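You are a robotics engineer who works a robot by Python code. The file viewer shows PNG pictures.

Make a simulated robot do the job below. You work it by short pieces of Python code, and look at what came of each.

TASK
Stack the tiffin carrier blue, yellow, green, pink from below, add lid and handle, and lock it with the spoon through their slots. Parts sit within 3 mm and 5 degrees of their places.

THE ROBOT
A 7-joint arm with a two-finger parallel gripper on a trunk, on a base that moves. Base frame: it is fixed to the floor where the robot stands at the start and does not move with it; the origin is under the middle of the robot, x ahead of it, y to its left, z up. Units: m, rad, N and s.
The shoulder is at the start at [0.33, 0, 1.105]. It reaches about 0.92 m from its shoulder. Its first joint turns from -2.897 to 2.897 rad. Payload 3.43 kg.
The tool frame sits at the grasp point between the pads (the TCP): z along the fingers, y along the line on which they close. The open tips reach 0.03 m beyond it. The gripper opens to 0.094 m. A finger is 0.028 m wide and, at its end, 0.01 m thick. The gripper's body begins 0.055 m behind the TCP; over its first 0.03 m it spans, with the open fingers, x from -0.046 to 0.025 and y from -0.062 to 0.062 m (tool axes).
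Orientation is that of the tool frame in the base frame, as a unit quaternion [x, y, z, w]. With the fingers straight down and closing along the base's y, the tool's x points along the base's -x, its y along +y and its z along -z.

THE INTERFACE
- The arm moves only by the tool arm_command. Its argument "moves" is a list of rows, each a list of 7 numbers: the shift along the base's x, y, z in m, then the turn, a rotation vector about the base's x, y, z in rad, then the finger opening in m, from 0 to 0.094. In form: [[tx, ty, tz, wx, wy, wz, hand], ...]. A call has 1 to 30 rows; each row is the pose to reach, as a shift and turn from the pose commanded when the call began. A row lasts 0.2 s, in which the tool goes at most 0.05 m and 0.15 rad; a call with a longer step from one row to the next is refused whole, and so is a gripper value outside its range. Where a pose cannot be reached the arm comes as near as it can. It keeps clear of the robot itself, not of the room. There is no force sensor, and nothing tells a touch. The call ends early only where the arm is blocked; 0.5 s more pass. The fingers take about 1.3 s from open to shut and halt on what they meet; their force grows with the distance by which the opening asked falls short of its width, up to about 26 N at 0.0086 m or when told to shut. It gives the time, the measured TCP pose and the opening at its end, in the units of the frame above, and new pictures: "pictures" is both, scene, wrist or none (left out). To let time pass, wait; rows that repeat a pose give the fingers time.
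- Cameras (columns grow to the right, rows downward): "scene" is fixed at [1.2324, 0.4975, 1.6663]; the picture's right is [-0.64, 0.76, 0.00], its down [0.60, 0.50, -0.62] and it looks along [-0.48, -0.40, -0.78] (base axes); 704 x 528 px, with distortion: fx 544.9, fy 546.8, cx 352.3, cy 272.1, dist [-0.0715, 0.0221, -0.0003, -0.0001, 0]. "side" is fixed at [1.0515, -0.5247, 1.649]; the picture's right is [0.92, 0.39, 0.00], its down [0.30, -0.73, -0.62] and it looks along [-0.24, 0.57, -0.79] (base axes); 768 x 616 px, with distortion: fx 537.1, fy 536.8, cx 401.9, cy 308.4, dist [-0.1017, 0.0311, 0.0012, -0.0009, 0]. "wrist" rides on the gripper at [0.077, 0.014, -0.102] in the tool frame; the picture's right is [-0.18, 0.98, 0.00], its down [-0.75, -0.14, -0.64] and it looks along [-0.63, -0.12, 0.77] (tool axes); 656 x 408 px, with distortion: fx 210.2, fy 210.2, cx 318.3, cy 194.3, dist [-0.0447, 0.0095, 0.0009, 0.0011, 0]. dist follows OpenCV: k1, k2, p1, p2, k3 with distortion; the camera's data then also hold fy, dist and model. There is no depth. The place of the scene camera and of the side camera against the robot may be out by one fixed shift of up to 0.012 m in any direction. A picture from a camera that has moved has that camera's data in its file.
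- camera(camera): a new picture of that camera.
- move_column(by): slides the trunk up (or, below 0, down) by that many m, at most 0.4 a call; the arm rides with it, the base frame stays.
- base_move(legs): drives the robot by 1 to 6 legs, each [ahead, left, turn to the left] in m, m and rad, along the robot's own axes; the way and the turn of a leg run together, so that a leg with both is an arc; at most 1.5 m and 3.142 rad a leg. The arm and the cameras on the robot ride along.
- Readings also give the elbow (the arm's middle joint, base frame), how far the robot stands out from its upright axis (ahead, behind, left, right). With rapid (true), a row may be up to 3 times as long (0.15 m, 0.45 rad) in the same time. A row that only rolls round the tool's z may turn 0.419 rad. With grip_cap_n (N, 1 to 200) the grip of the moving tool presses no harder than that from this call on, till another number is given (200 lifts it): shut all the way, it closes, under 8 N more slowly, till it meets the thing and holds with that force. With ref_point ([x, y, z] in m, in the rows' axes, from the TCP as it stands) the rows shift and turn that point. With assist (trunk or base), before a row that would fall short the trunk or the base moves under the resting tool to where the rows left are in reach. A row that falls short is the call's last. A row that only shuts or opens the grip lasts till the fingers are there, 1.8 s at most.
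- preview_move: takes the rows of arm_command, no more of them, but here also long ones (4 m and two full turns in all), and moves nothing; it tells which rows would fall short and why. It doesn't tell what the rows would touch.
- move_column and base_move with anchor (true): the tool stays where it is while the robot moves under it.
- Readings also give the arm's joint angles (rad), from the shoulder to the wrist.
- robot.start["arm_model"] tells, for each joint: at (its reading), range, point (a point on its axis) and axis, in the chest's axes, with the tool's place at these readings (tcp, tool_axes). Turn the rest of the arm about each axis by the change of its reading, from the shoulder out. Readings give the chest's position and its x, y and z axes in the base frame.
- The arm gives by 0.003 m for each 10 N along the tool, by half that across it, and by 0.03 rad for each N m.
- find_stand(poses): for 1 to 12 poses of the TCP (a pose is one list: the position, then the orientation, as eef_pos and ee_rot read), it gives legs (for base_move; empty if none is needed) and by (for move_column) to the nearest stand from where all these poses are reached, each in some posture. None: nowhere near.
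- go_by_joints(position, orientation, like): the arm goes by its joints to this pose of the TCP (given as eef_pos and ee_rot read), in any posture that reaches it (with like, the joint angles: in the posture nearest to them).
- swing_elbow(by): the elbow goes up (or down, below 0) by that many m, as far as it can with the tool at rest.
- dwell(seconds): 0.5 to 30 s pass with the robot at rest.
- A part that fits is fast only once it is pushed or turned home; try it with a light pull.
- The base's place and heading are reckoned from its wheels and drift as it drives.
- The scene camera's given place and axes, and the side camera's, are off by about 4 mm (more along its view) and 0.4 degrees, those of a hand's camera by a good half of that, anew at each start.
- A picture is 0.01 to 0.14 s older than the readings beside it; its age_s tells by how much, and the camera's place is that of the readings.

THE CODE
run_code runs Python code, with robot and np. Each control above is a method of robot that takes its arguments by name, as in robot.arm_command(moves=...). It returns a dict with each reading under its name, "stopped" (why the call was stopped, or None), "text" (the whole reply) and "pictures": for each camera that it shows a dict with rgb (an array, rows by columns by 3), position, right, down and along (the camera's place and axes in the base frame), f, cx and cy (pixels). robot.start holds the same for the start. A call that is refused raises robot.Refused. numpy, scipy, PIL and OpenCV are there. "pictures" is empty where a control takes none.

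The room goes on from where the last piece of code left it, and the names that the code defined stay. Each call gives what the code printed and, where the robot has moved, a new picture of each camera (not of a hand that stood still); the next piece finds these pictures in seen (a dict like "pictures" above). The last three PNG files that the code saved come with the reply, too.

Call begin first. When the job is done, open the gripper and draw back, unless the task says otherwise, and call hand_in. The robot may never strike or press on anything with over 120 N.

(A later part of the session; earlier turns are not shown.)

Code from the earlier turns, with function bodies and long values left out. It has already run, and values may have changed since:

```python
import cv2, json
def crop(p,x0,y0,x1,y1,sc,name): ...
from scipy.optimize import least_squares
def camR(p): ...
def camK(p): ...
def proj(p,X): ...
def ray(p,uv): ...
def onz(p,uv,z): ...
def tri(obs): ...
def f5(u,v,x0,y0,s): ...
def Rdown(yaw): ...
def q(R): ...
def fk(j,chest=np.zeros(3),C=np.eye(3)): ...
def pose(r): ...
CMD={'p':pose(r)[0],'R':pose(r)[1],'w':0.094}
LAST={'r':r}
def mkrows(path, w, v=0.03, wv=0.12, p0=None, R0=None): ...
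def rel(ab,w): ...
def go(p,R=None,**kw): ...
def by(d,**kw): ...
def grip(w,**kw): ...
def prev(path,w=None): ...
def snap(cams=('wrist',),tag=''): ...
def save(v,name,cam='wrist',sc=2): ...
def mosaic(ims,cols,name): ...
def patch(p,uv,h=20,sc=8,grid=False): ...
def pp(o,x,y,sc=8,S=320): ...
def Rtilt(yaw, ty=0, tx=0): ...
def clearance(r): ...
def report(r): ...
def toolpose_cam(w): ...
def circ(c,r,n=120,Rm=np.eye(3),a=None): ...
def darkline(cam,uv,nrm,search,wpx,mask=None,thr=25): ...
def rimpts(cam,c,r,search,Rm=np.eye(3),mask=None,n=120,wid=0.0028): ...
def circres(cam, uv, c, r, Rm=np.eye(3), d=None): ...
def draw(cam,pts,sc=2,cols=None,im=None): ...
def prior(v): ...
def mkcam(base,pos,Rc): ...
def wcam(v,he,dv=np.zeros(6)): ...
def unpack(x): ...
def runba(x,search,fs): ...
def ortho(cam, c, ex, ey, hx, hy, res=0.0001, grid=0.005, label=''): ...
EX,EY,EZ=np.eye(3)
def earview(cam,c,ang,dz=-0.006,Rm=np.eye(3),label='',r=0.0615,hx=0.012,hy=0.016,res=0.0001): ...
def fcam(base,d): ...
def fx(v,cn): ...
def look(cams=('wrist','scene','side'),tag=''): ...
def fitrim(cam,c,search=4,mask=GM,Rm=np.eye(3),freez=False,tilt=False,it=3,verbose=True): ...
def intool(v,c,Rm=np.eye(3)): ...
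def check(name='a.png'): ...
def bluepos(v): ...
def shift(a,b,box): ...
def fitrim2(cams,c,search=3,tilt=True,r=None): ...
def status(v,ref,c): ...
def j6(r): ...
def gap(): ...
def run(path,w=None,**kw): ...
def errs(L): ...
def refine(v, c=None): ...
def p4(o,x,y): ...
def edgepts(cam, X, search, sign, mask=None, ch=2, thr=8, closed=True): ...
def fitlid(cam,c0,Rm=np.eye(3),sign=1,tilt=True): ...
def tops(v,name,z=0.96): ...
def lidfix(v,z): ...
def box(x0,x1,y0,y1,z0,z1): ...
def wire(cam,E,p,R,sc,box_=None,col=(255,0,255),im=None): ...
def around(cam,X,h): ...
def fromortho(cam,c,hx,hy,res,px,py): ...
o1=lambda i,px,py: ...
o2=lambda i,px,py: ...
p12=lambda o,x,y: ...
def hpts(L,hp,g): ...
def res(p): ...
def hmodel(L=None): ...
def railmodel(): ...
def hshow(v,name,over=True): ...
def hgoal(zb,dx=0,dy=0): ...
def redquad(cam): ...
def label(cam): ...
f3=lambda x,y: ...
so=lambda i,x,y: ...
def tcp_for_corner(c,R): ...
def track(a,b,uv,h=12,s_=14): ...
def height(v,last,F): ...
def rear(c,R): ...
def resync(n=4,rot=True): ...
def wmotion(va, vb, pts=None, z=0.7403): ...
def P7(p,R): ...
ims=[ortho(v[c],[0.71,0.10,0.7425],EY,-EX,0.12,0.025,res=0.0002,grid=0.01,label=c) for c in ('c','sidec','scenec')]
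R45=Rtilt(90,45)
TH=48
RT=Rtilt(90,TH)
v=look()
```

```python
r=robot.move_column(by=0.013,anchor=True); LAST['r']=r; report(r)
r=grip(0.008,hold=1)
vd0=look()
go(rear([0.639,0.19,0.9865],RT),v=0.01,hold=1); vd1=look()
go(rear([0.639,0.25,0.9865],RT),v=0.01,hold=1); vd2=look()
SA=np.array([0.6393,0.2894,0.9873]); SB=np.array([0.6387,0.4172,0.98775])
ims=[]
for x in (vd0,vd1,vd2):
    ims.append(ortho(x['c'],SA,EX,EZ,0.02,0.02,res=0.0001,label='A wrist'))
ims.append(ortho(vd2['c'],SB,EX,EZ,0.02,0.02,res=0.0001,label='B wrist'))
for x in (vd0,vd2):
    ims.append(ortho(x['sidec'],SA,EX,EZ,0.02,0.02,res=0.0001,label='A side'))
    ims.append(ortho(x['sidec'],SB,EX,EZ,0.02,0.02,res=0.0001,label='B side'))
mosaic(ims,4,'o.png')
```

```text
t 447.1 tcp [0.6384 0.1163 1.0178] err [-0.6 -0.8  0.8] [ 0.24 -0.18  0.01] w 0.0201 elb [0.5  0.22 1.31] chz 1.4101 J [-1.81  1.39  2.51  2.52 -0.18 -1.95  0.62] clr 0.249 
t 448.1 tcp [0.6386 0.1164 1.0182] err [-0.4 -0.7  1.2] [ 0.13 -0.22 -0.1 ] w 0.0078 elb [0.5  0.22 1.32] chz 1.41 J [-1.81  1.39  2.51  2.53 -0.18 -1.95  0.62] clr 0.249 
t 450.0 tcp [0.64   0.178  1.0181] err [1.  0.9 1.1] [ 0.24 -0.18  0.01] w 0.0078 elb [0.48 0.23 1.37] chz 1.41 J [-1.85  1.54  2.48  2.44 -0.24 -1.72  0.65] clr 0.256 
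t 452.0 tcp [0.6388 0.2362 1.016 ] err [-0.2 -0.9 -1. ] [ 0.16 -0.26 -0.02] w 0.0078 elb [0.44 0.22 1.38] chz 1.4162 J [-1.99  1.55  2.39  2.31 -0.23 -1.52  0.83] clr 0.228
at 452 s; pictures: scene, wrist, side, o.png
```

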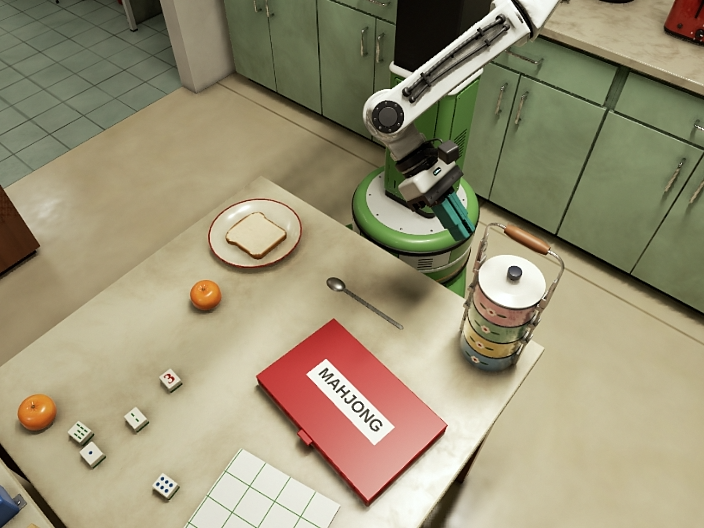

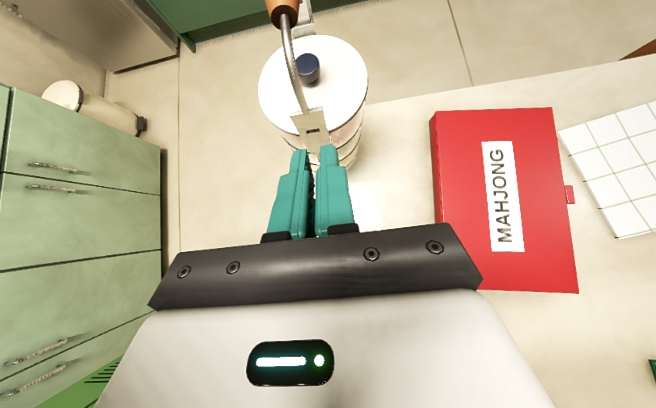

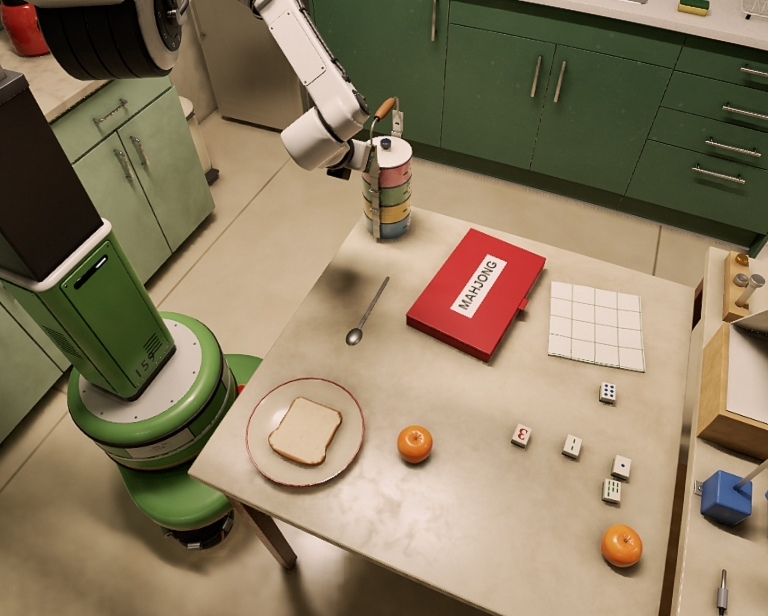

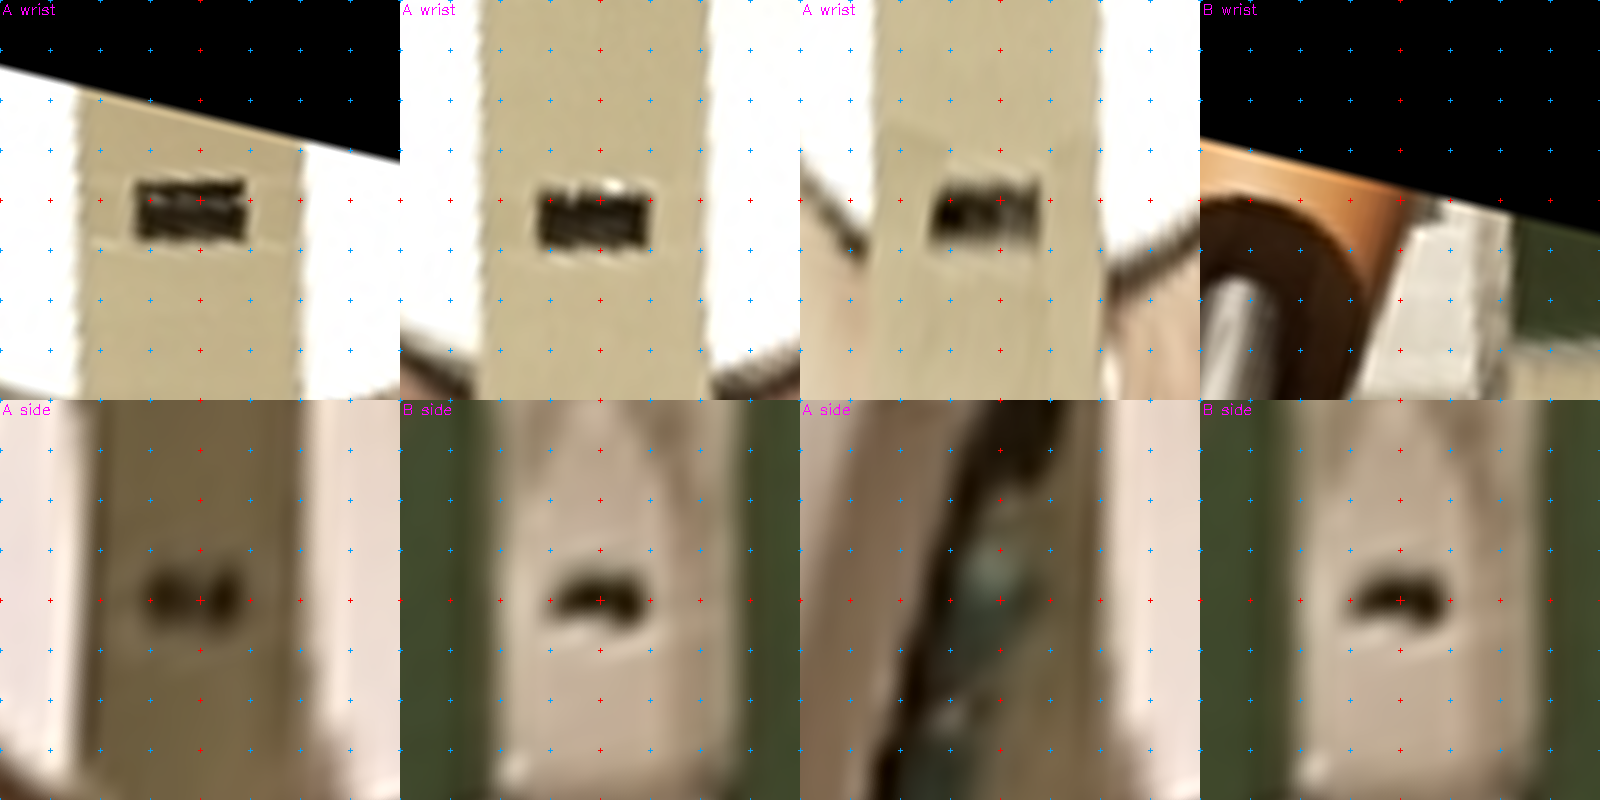

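```python
run([(rear(c,RT),RT) for c in ([0.639,0.19,0.9865],[0.66,0.14,0.96],[0.70,0.09,0.88])],v=0.015,w=0.02)
go(rear([0.711,0.052,0.79],RT),v=0.012)
go(rear([0.711,0.052,0.76],RT),v=0.006,hold=2)
v=look()
ims=[ortho(v[c],[0.711,0.10,0.7425],EY,-EX,0.12,0.025,res=0.0002,grid=0.01,label=c) for c in ('c','sidec','scenec')]
mosaic(ims,1,'o.png')
p,R=v['pr']; print('rear corner',p+R@[-0.014,0,0.03])
```

```text
t 457.3 tcp [0.7001 0.0768 0.9105] err [ 0.1 -0.3  0. ] [ 0.09 -0.26 -0.21] w 0.0201 elb [0.53 0.17 1.2 ] chz 1.4149 J [-1.76  1.03  2.5   2.18 -0.   -1.94  0.75] clr 0.199 
t 459.9 tcp [0.7108 0.039  0.8199] err [-0.2 -0.1 -0.6] [ 0.16 -0.11  0.04] w 0.0201 elb [0.55 0.12 1.14] chz 1.4161 J [-1.69  0.82  2.55  1.89  0.09 -1.84  0.7 ] clr 0.208 
t 462.1 tcp [0.7106 0.0391 0.7903] err [-0.4  0.  -0.2] [ 0.16 -0.11  0.04] w 0.0201 elb [0.55 0.11 1.13] chz 1.4165 J [-1.7   0.77  2.56  1.78  0.12 -1.78  0.69] clr 0.216 
rear corner [0.7116 0.0521 0.7601]
at 462 s; pictures: scene, wrist, side, o.png
```

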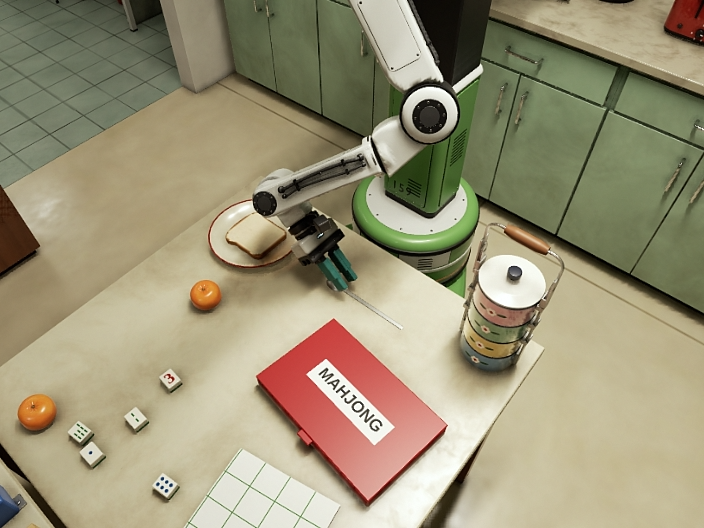

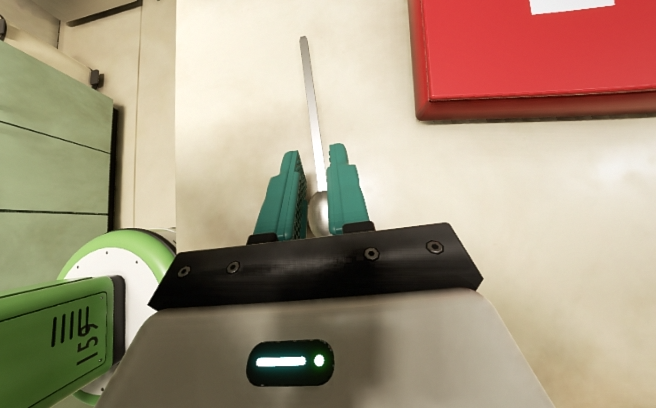

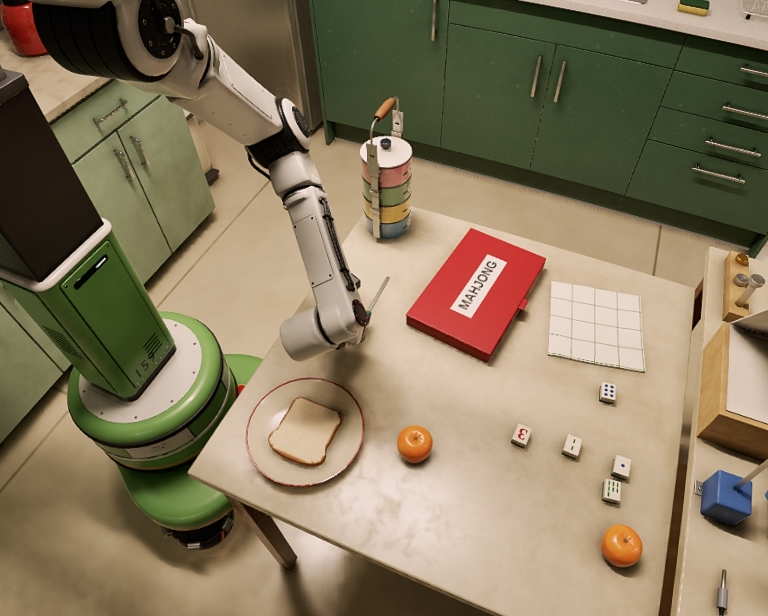

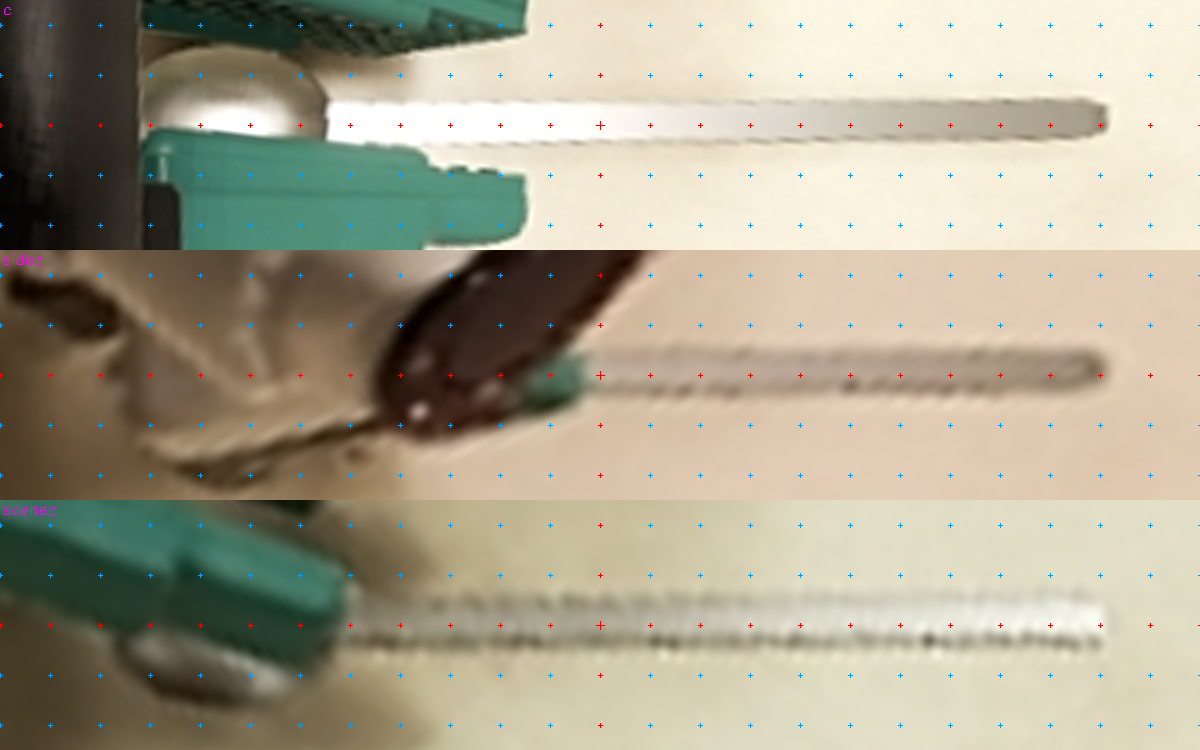

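```python
go(rear([0.7102,0.0488,0.750],RT),v=0.004,hold=1)
go(rear([0.7102,0.0488,0.7445],RT),v=0.002,hold=2)
v=look()
p,R=v['pr']; print('rear corner',p+R@[-0.014,0,0.03])
def fingerE(w):
    E=[]
    for s in (1,-1):
        y0=s*w/2; y1=s*(w/2+0.01)
        E+=[([-0.014,y0,0.03],[0.014,y0,0.03]),([-0.014,y0,0.03],[-0.014,y0,0.01]),([0.014,y0,0.03],[0.014,y0,0.01]),([-0.014,y0,0.03],[-0.014,y1,0.03]),([0.014,y0,0.03],[0.014,y1,0.03])]
    return [(np.array(a),np.array(b)) for a,b in E]
im1=wire(v['c'],fingerE(0.02),p,R,8,(270,130,370,230))
im2=wire(v['scenec'],fingerE(0.02),p,R,12,(315,260,381,326))
im3=cv2.resize(np.ascontiguousarray(v['scene']['rgb'][260:326,315:381]),None,fx=12,fy=12,interpolation=cv2.INTER_CUBIC)
im4=ortho(v['c'],[0.711,0.055,0.7425],EY,-EX,0.04,0.03,res=0.0001,grid=0.005)
mosaic([im1,im2,im4,im3],2,'o.png')
```

```text
t 463.8 tcp [0.7107 0.0369 0.7818] err [0.5 1.  1.3] [ 0.16 -0.11  0.04] w 0.0201 elb [0.58 0.11 1.13] chz 1.4162 J [-1.58  0.78  2.56  1.73  0.04 -1.77  0.6 ] clr 0.206 
t 465.4 tcp [0.7114 0.0354 0.7755] err [ 1.2 -0.5  0.5] [ 0.16 -0.11  0.04] w 0.0201 elb [0.58 0.11 1.13] chz 1.4162 J [-1.58  0.78  2.56  1.7   0.04 -1.75  0.59] clr 0.208 
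rear corner [0.7118 0.0486 0.745 ]
at 465 s; pictures: scene, wrist, side, o.png
```

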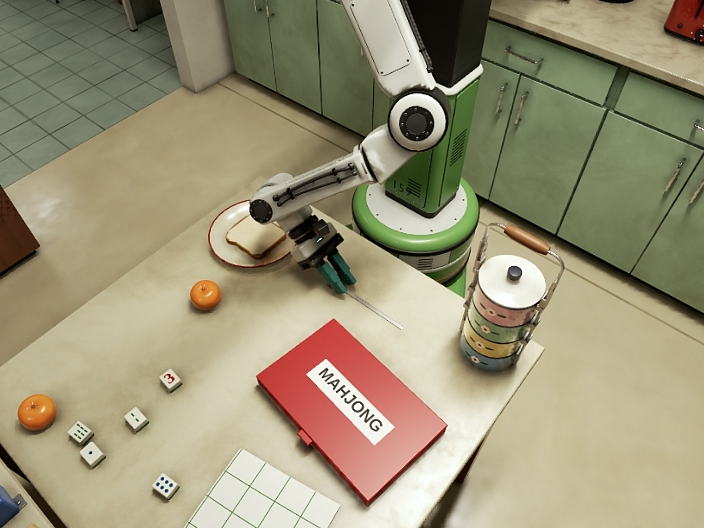

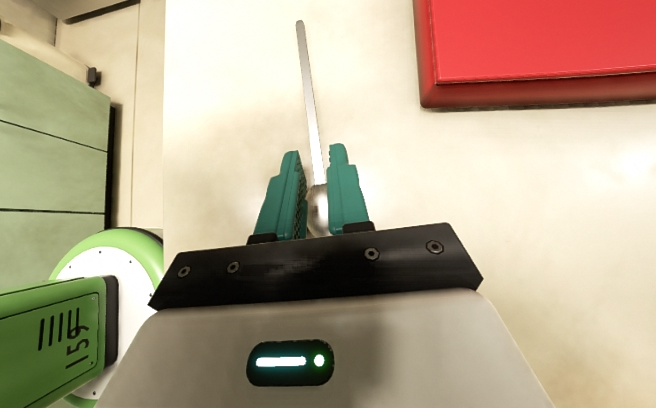

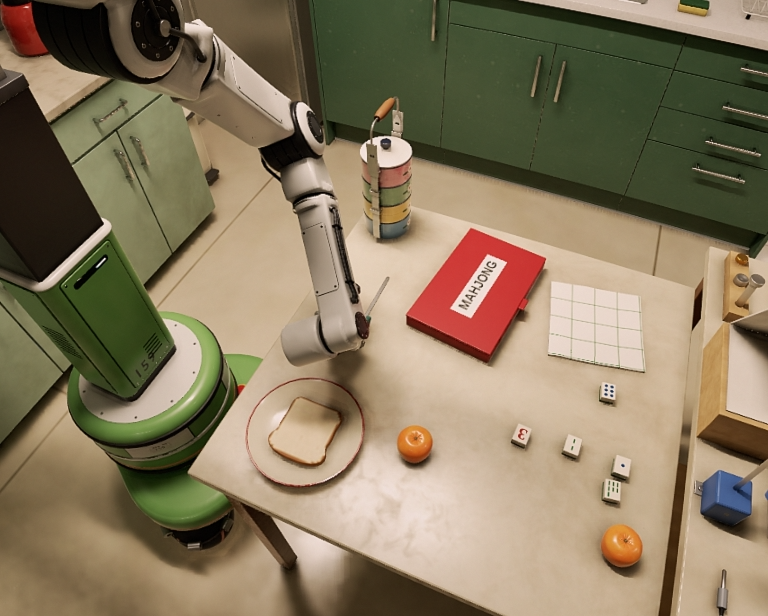

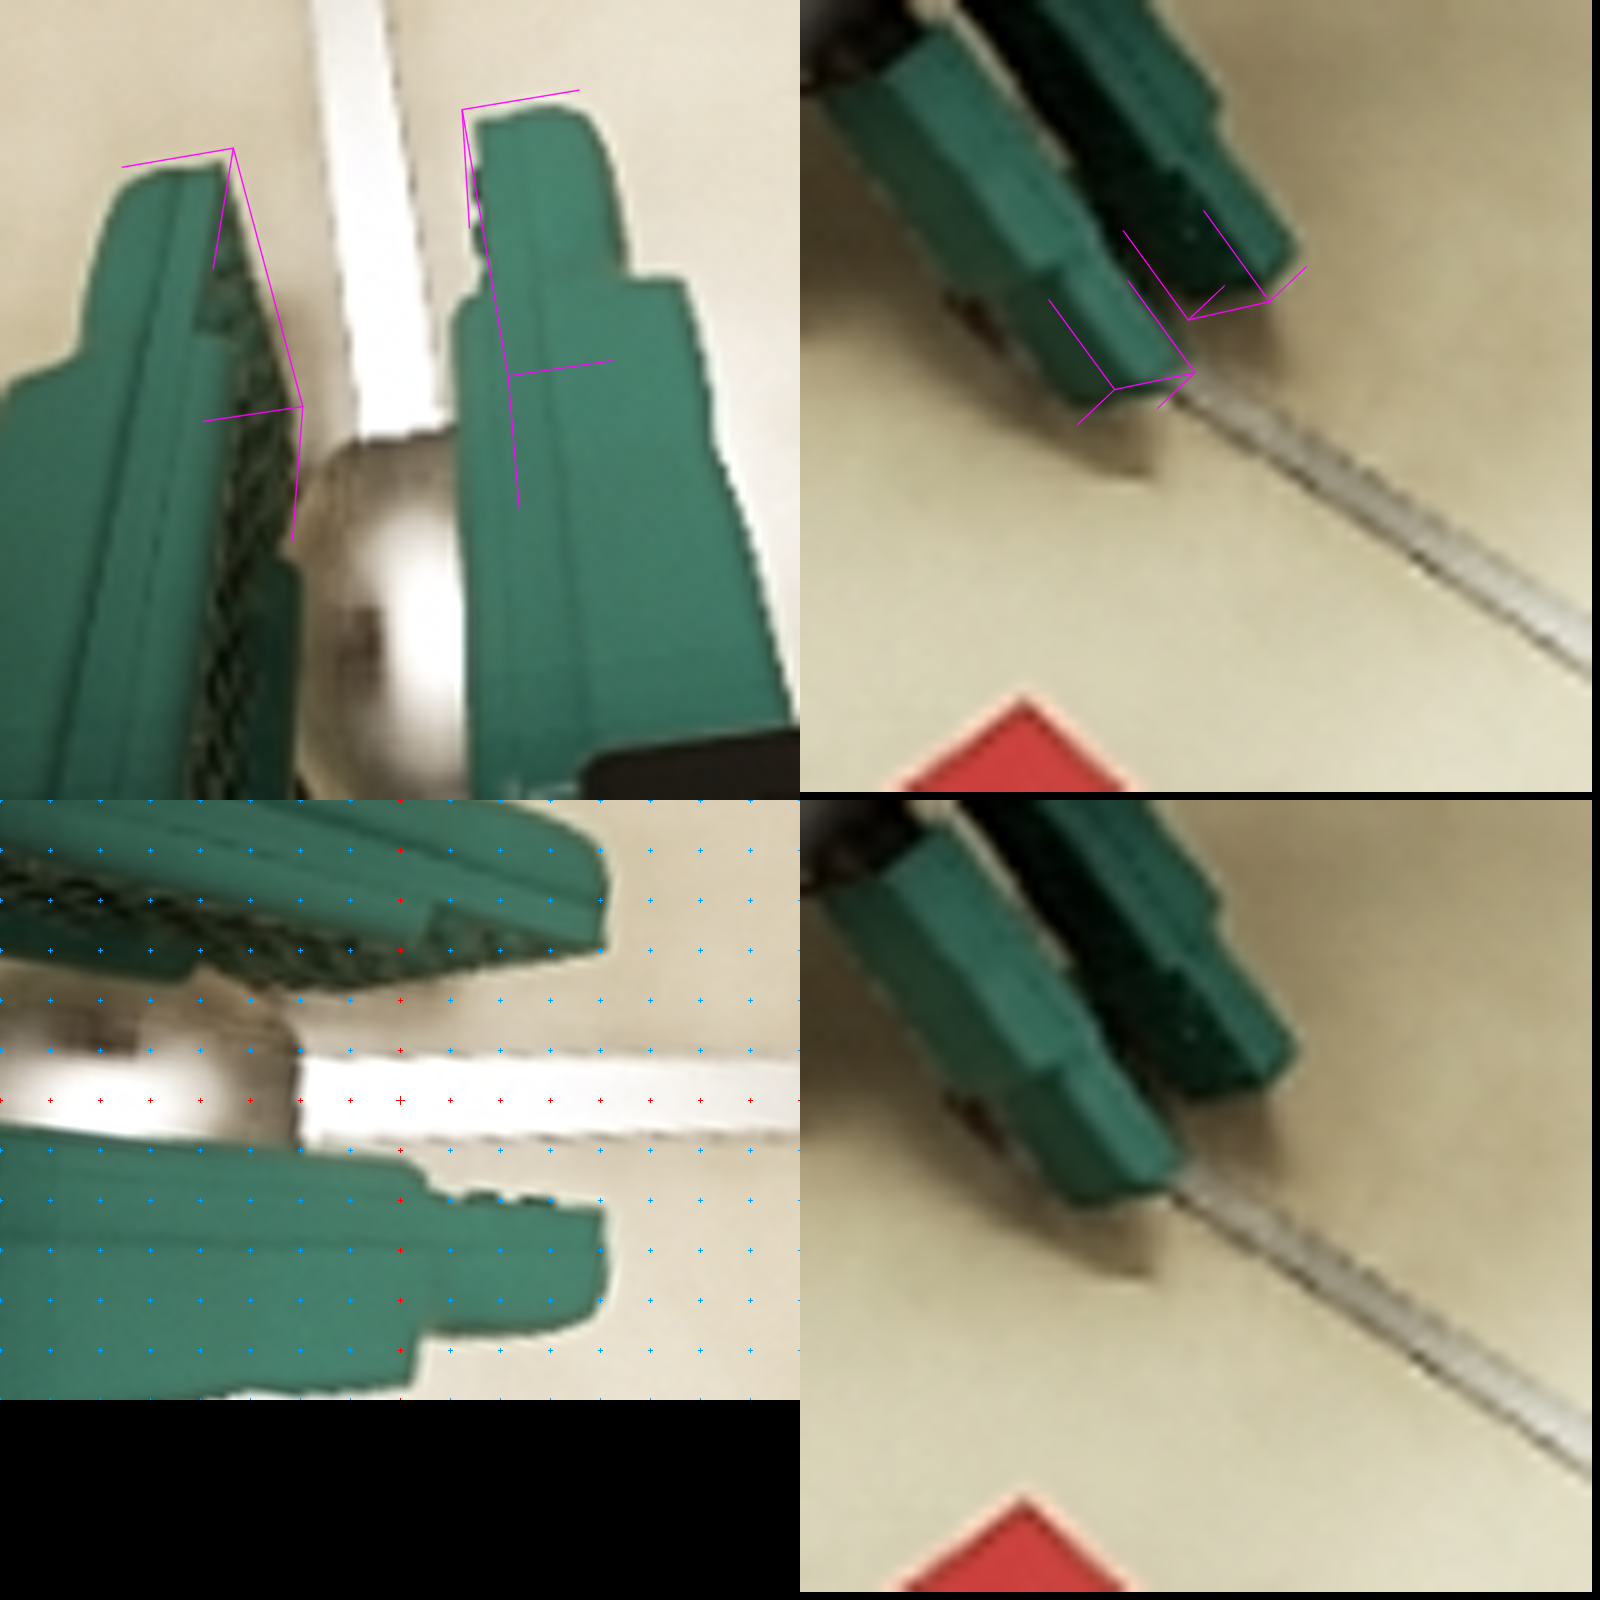

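```python
def feats(v,n=25,mask=None):
    g=cv2.cvtColor(v['wrist']['rgb'],cv2.COLOR_RGB2GRAY)
    return cv2.goodFeaturesToTrack(g,n,0.02,8,mask=mask).reshape(-1,2)
va=v
F0=np.array([[300,22],[421,106],[435,83],[316,185]],float)
FZ=[0.7425,0.741,0.776,0.7425]
X=np.array([onz(va['c'],f,z) for f,z in zip(F0,FZ)])
def mv(vb):
    F=np.array([track(va,vb,f,h=7,s_=10) for f in F0[:3]])
    def res(d):
        c=dict(va['c']); c['position']=va['c']['position']+d; return (proj(c,X[:3])-F).ravel()
    s=least_squares(res,np.zeros(3),x_scale=1e-3); return np.round(s.x*1e3,2),np.round(F-F0[:3],2).tolist()
for d in ([-0.001,0,-0.002],[0,0,-0.0015],[0,0,-0.001],[0,0,-0.001]):
    by(d,v=0.001,hold=2); vb=look(['wrist']); p,R=vb['pr']
    print('cmd corner z %.4f'%(CMD['p']+CMD['R']@[-0.014,0,0.03])[2],'est',p+R@[-0.014,0,0.03],mv(vb))
```

```text
t 467.4 tcp [0.7105 0.0363 0.7724] err [ 1.3  0.4 -0.6] [ 0.06 -0.15 -0.07] w 0.0201 elb [0.56 0.1  1.12] chz 1.4156 J [-1.65  0.75  2.57  1.71  0.1  -1.74  0.64] clr 0.216 
cmd corner z 0.7425 est [0.7105 0.0488 0.7422] (array([-1.49,  0.02, -3.42]), [[0.73, -3.8], [3.37, -2.96], [4.92, -3.89]])
t 468.4 tcp [0.7113 0.0351 0.7709] err [ 2.1 -0.8 -0.6] [-0.02 -0.22 -0.1 ] w 0.0201 elb [0.57 0.1  1.13] chz 1.4156 J [-1.64  0.75  2.56  1.7   0.1  -1.74  0.64] clr 0.216 
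cmd corner z 0.7410 est [0.7111 0.0482 0.7408] (array([-0.73, -0.76, -4.66]), [[-0.45, -5.71], [2.89, -4.51], [4.01, -6.2]])
t 469.2 tcp [0.7108 0.0368 0.7724] err [1.6 0.9 1.9] [-0.02 -0.22 -0.1 ] w 0.0201 elb [0.57 0.1  1.12] chz 1.4156 J [-1.64  0.75  2.56  1.7   0.1  -1.74  0.64] clr 0.215 
cmd corner z 0.7400 est [0.711  0.0492 0.7415] (array([-0.58,  1.09, -4.  ]), [[-0.3, -3.19], [2.77, -1.87], [4.11, -2.76]])
t 470.2 tcp [0.7119 0.0363 0.7712] err [2.7 0.4 1.7] [-0.02 -0.22 -0.1 ] w 0.0201 elb [0.57 0.1  1.12] chz 1.4156 J [-1.64  0.75  2.56  1.7   0.1  -1.74  0.64] clr 0.216 
cmd corner z 0.7390 est [0.7113 0.0489 0.7404] (array([ 0.28,  0.38, -4.56]), [[-1.35, -4.4], [1.67, -2.88], [2.7, -4.04]])
at 470 s; pictures: scene, wrist, side
```

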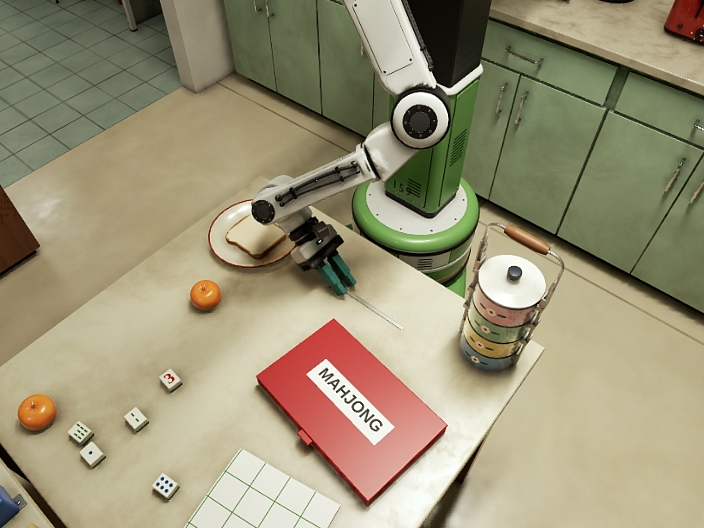

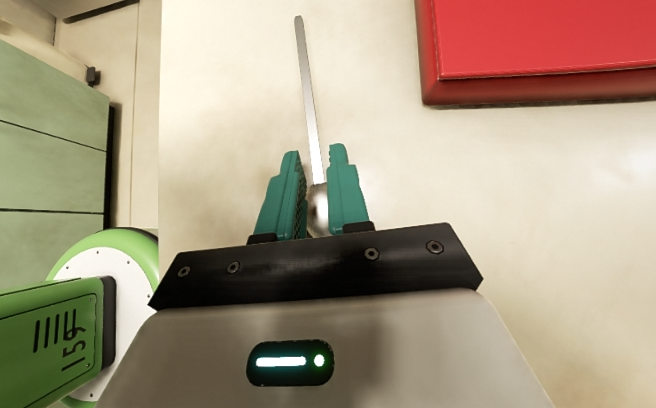

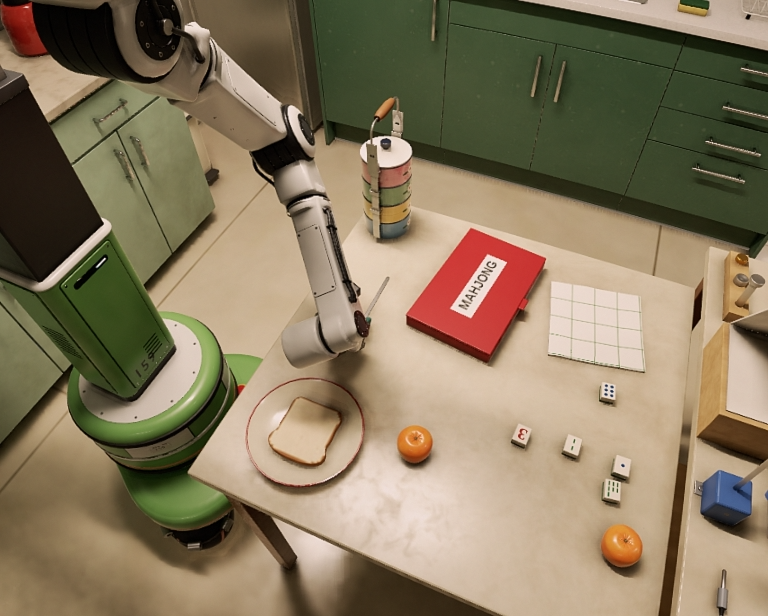

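```python
for d in ([-0.0005,0,-0.001],[0,0,-0.0007]):
    by(d,v=0.001,hold=2); vb=look(['wrist']); p,R=vb['pr']
    print('cmd corner z %.4f'%(CMD['p']+CMD['R']@[-0.014,0,0.03])[2],'est',p+R@[-0.014,0,0.03],mv(vb))
v=look(); p,R=v['pr']
im1=wire(v['c'],fingerE(0.02),p,R,8,(270,130,370,230))
im3=cv2.resize(np.ascontiguousarray(v['scene']['rgb'][260:326,315:381]),None,fx=12,fy=12,interpolation=cv2.INTER_CUBIC)
mosaic([im1,im3],2,'o.png')
```

```text
t 471.1 tcp [0.7111 0.0357 0.7694] err [ 2.4 -0.2  0.9] [ 0.24 -0.26 -0.21] w 0.02 elb [0.57 0.1  1.12] chz 1.4157 J [-1.64  0.75  2.56  1.7   0.1  -1.74  0.64] clr 0.216 
cmd corner z 0.7380 est [0.711  0.0488 0.7391] (array([-0.42,  0.36, -5.72]), [[-0.94, -5.68], [3.21, -3.82], [4.69, -5.75]])
t 471.8 tcp [0.7112 0.0357 0.7694] err [ 2.5 -0.2  1.6] [ 0.24 -0.12 -0.14] w 0.0201 elb [0.57 0.1  1.12] chz 1.4157 J [-1.64  0.75  2.56  1.7   0.1  -1.74  0.64] clr 0.216 
cmd corner z 0.7373 est [0.711  0.0488 0.7389] (array([-0.4 ,  0.33, -5.75]), [[-0.98, -5.71], [3.2, -3.86], [4.66, -5.85]])
at 472 s; pictures: scene, wrist, side, o.png
```

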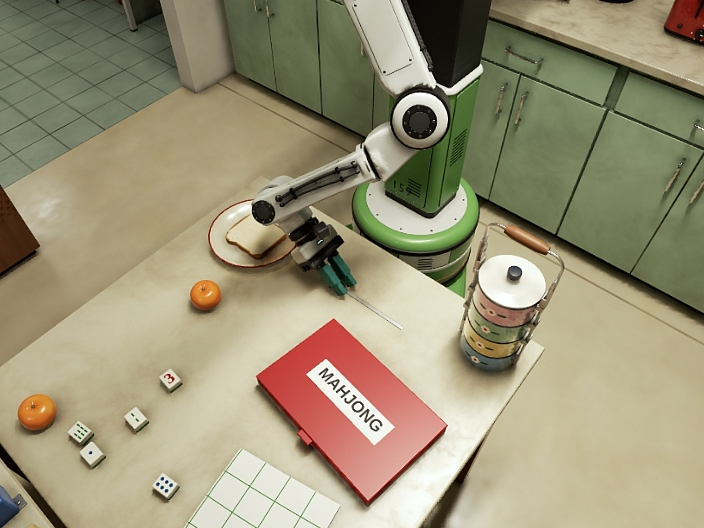

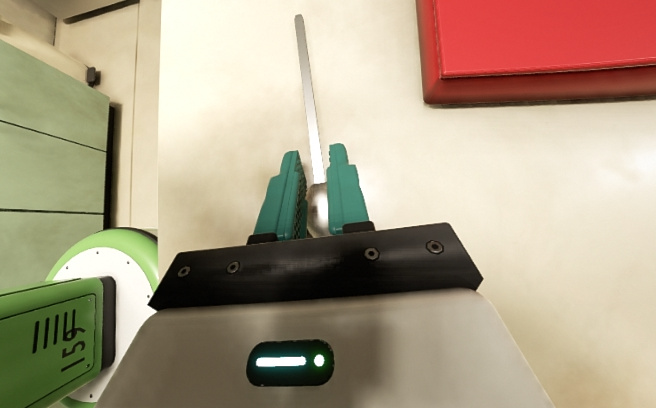

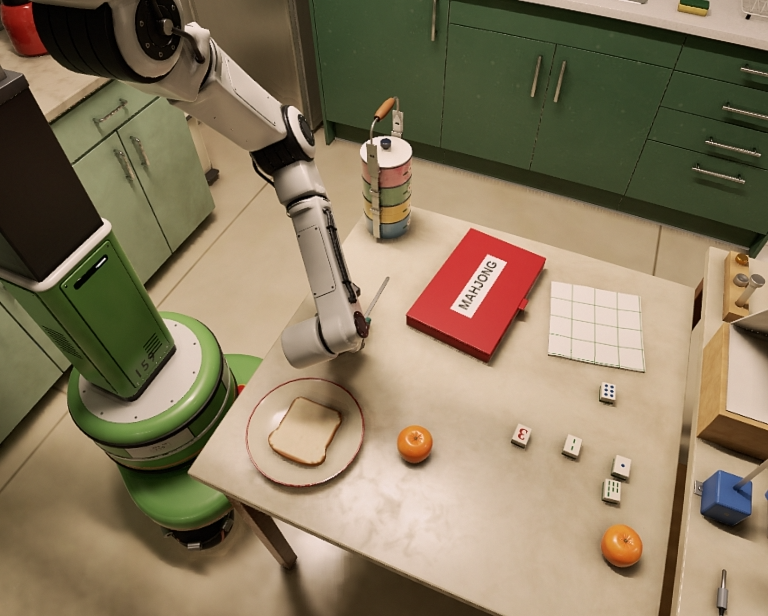

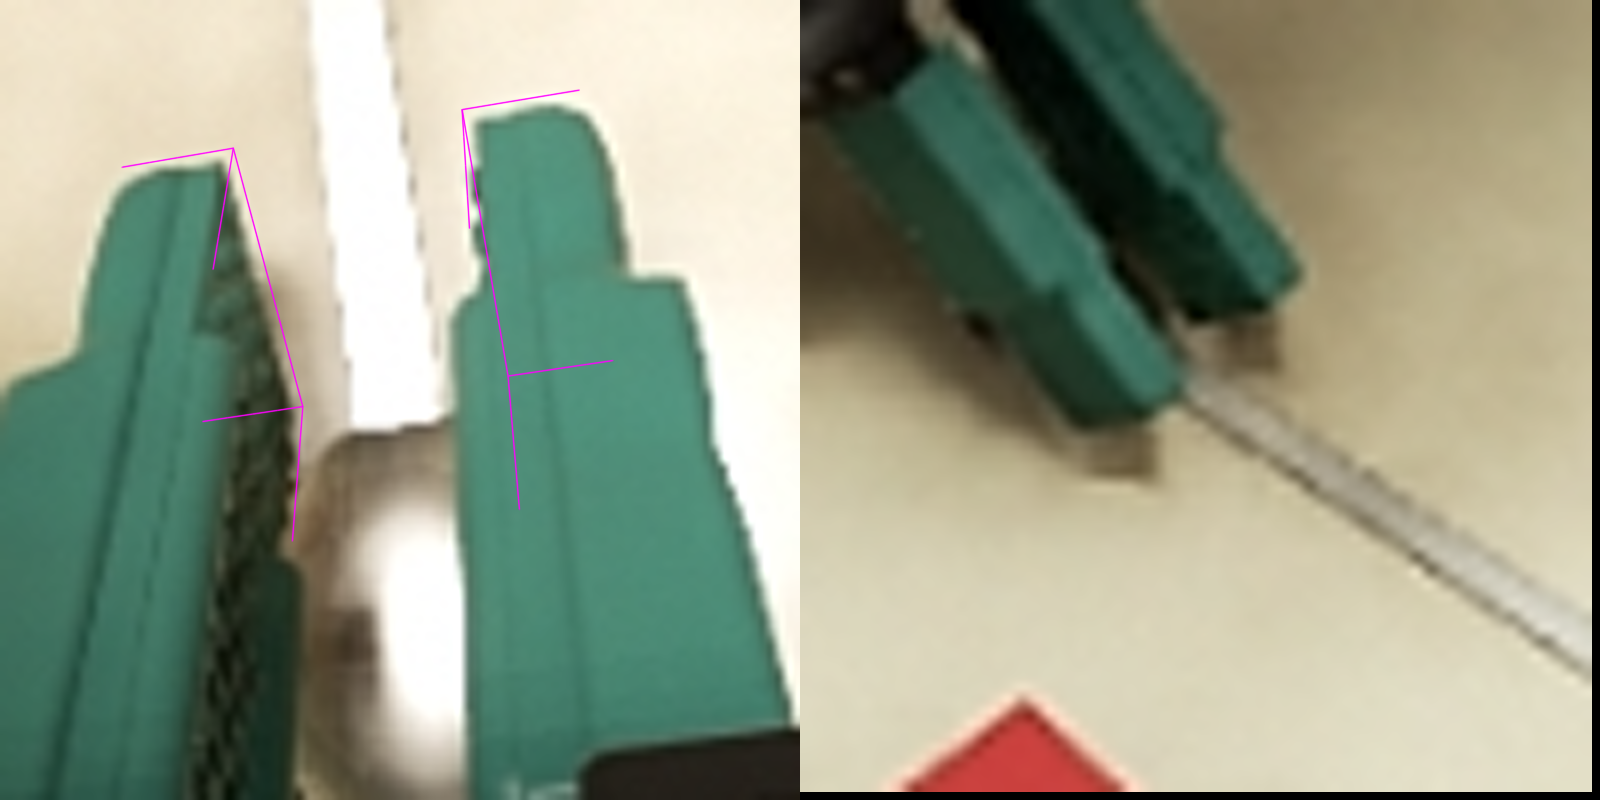

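```python
r=grip(0.002,hold=5)
vg0=look()
by([0,0,0.010],v=0.002,hold=2)
vg1=look()
ims=[cv2.resize(x['wrist']['rgb'][0:240,250:390],None,fx=4,fy=4,interpolation=cv2.INTER_CUBIC) for x in (vg0,vg1)]
ims+=[np.vstack([cv2.resize(np.ascontiguousarray(x['scene']['rgb'][265:345,318:411]),None,fx=6,fy=6,interpolation=cv2.INTER_CUBIC) for x in (vg0,vg1)])]
mosaic(ims,3,'o.png')
```

```text
t 473.8 tcp [0.7109 0.0362 0.7693] err [2.2 0.3 1.5] [ 0.24 -0.03  0.07] w 0.0069 elb [0.57 0.1  1.12] chz 1.4157 J [-1.64  0.75  2.56  1.69  0.1  -1.74  0.64] clr 0.216 
t 475.9 tcp [0.7115 0.0361 0.7795] err [2.8 0.2 1.7] [ 0.24 -0.03  0.07] w 0.0069 elb [0.57 0.11 1.13] chz 1.4163 J [-1.61  0.77  2.56  1.72  0.06 -1.76  0.62] clr 0.210
at 476 s; pictures: scene, wrist, side, o.png
```

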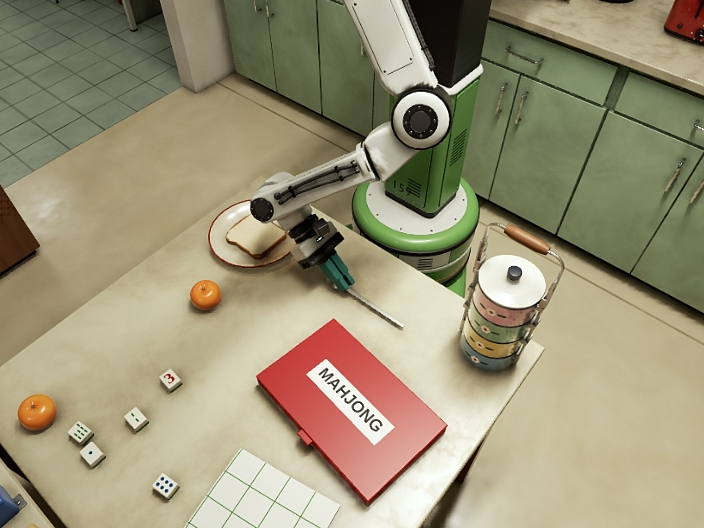

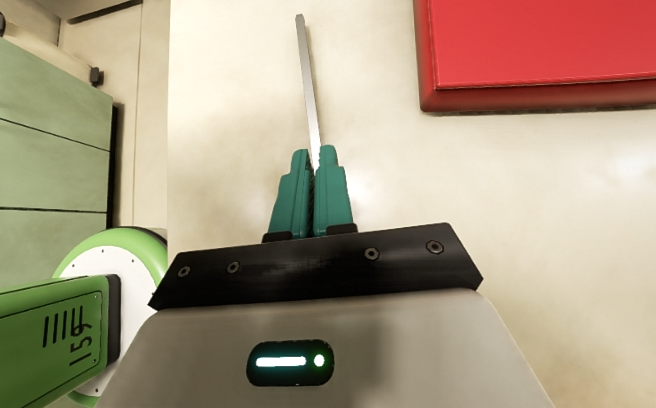

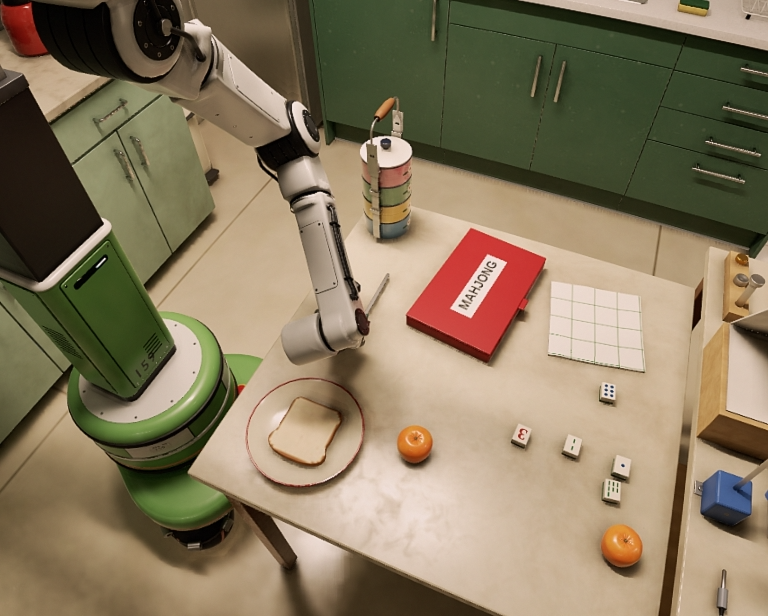

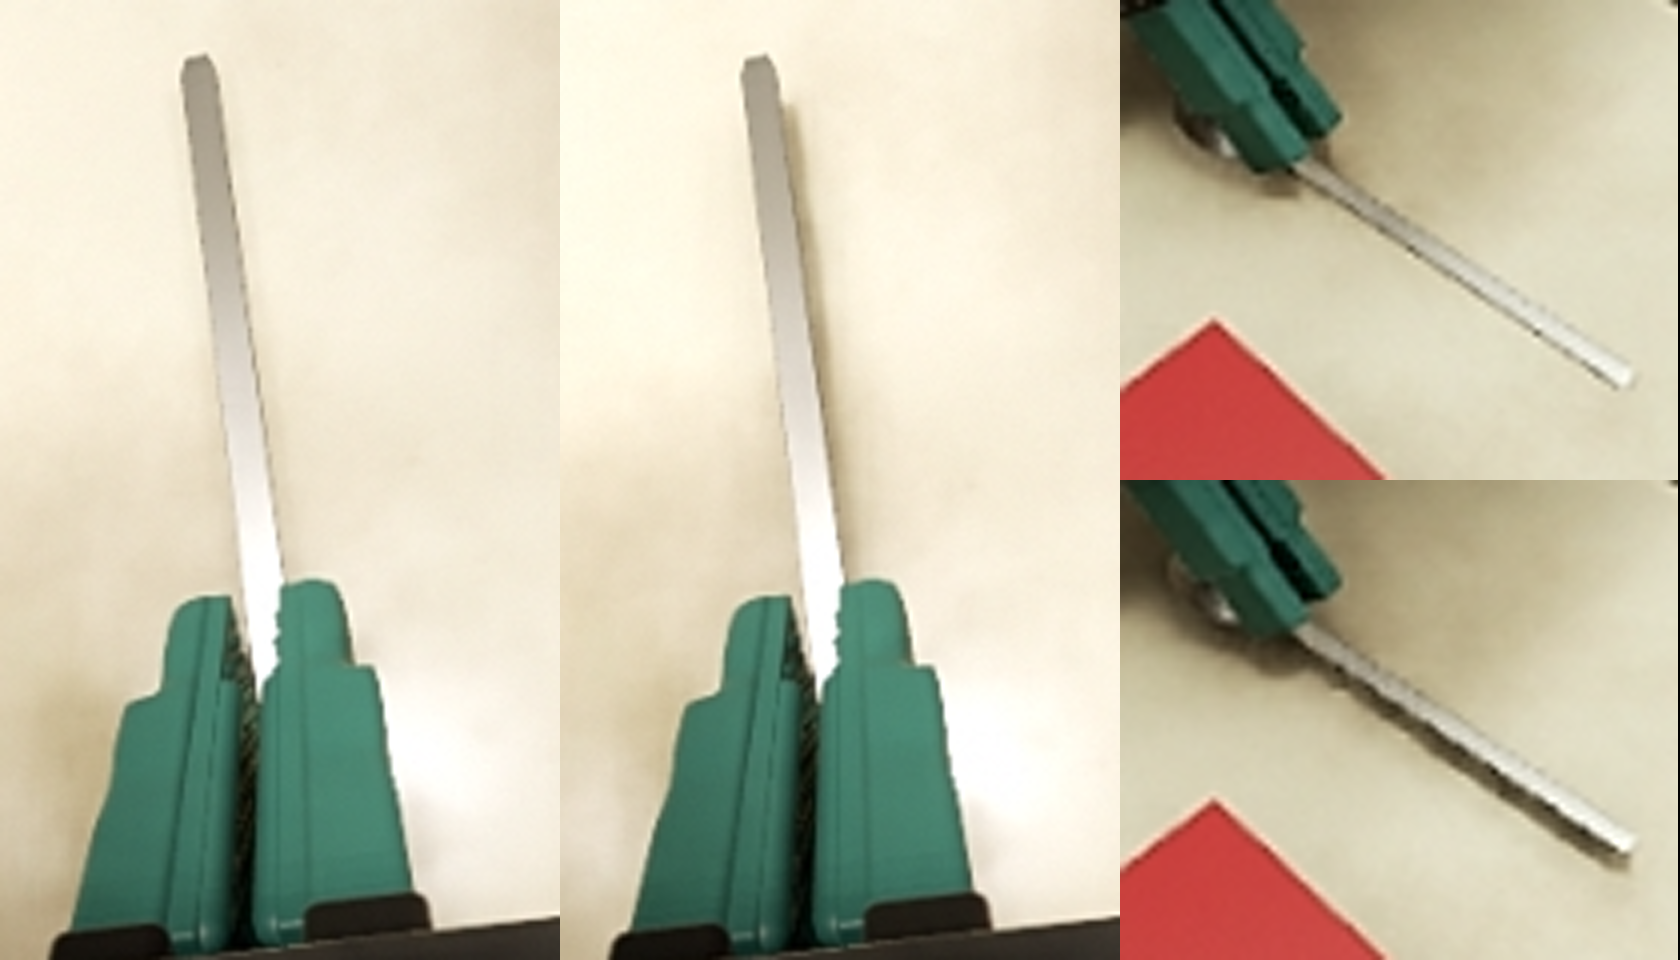

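```python
TIPUV=np.array([299.6,17.])
print('lift',track(vg0,vg1,TIPUV,h=7,s_=6)-TIPUV)
r=robot.dwell(seconds=10)
vg2=look(['wrist']); print('dwell',track(vg0,vg2,TIPUV,h=7,s_=6)-TIPUV)
p0=CMD['p'].copy()
run([(p0+[0,0,0.02],None),(p0+[0.015,0,0.01],None),(p0+[-0.015,0,0.02],None),(p0+[0,0.01,0.005],None)],v=0.015,hold=2)
vg3=look(); print('wiggle',track(vg0,vg3,TIPUV,h=7,s_=6)-TIPUV)
# spoon in the tool frame, from the picture taken while it still lay on the table
ims=[ortho(vg0['c'],[0.711,0.19,0.7425],EY,-EX,0.02,0.01,res=0.00005,grid=0.002),ortho(vg0['c'],[0.711,0.09,0.7425],EY,-EX,0.02,0.01,res=0.00005,grid=0.002),ortho(vg0['scenec'],[0.711,0.19,0.7425],EY,-EX,0.02,0.01,res=0.00005,grid=0.002),ortho(vg0['sidec'],[0.711,0.19,0.7425],EY,-EX,0.02,0.01,res=0.00005,grid=0.002)]
mosaic(ims,2,'o.png'); print(vg0['pr'])
```

```text
lift [-0.0203  0.0458]
dwell [0.2686 0.4515]
Traceback (most recent call last):
  File "code93", line 6, in <module>
    run([(p0+[0,0,0.02],None),(p0+[0.015,0,0.01],None),(p0+[-0.015,0,0.02],None),(p0+[0,0.01,0.005],None)],v=0.015,hold=2)
    ~~~^^^^^^^^^^^^^^^^^^^^^^^^^^^^^^^^^^^^^^^^^^^^^^^^^^^^^^^^^^^^^^^^^^^^^^^^^^^^^^^^^^^^^^^^^^^^^^^^^^^^^^^^^^^^^^^^^^^
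  File "code41", line 9, in run
    if 'every row is in reach' not in t: raise RuntimeError('preview: '+t)
                                         ^^^^^^^^^^^^^^^^^^^^^^^^^^^^^^^^^
RuntimeError: preview: would fall short: row 3 (row 3: joint 3 at its end (1 is at the shoulder); short by 0.015 m and 0.0 rad; another posture of the arm reaches the last pose; with assist the robot looks for a place from which the rows are in reach)
at 486 s; pictures: scene, wrist, side
```

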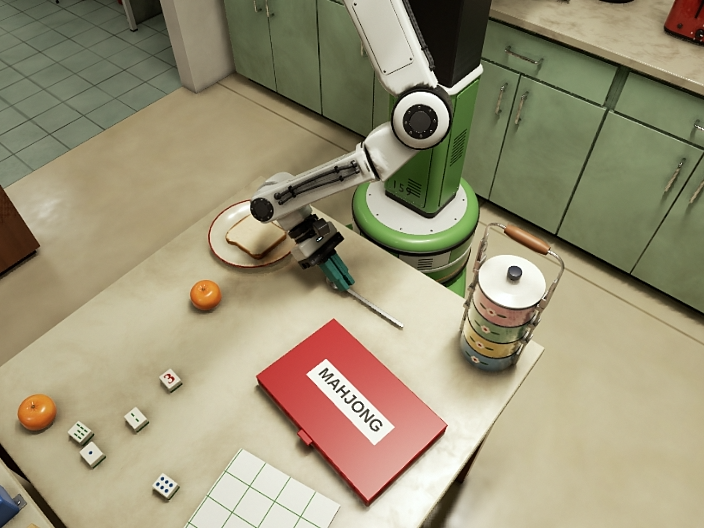

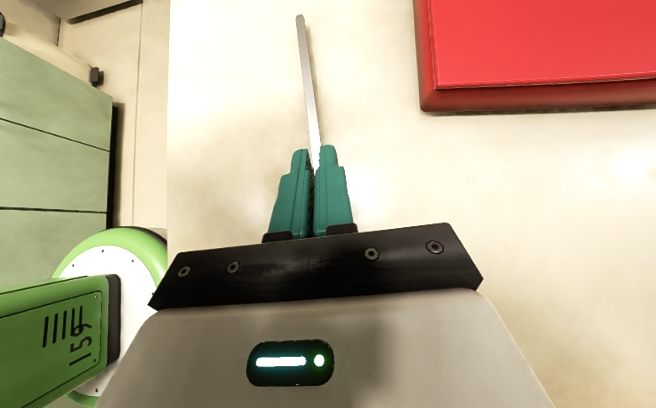

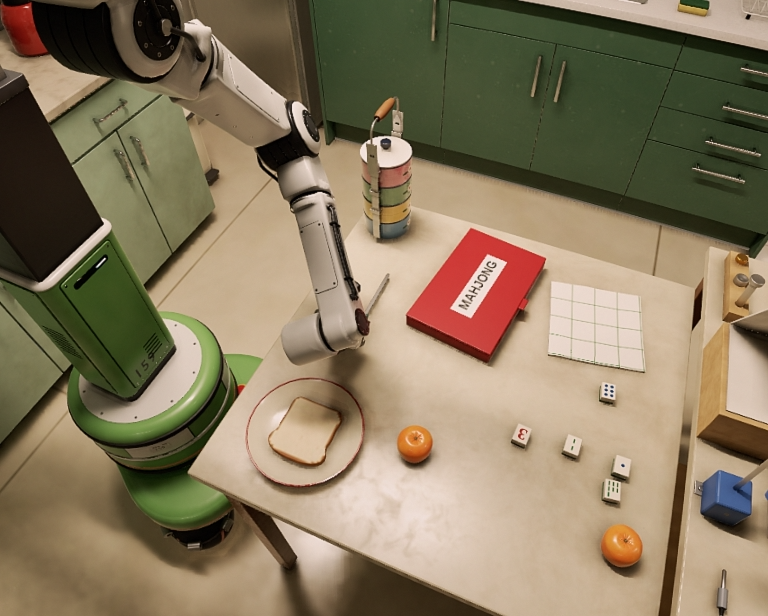

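```python
for k in range(3):
    r=robot.dwell(seconds=4)
    vg2=look(['wrist']); print('dwell',r['clock'],r['width'],track(vg0,vg2,TIPUV,h=7,s_=6)-TIPUV, track(vg0,vg2,[326,150],h=7,s_=6)-[326,150])
```

```text
dwell 489.9 0.0069 [0.3848 0.6095] [ 0.3524 -0.0551]
dwell 493.9 0.0069 [0.4495 0.7206] [ 0.3564 -0.0462]
dwell 497.9 0.0069 [0.5355 0.902 ] [ 0.3375 -0.0518]
at 498 s; pictures: scene, wrist, side
```

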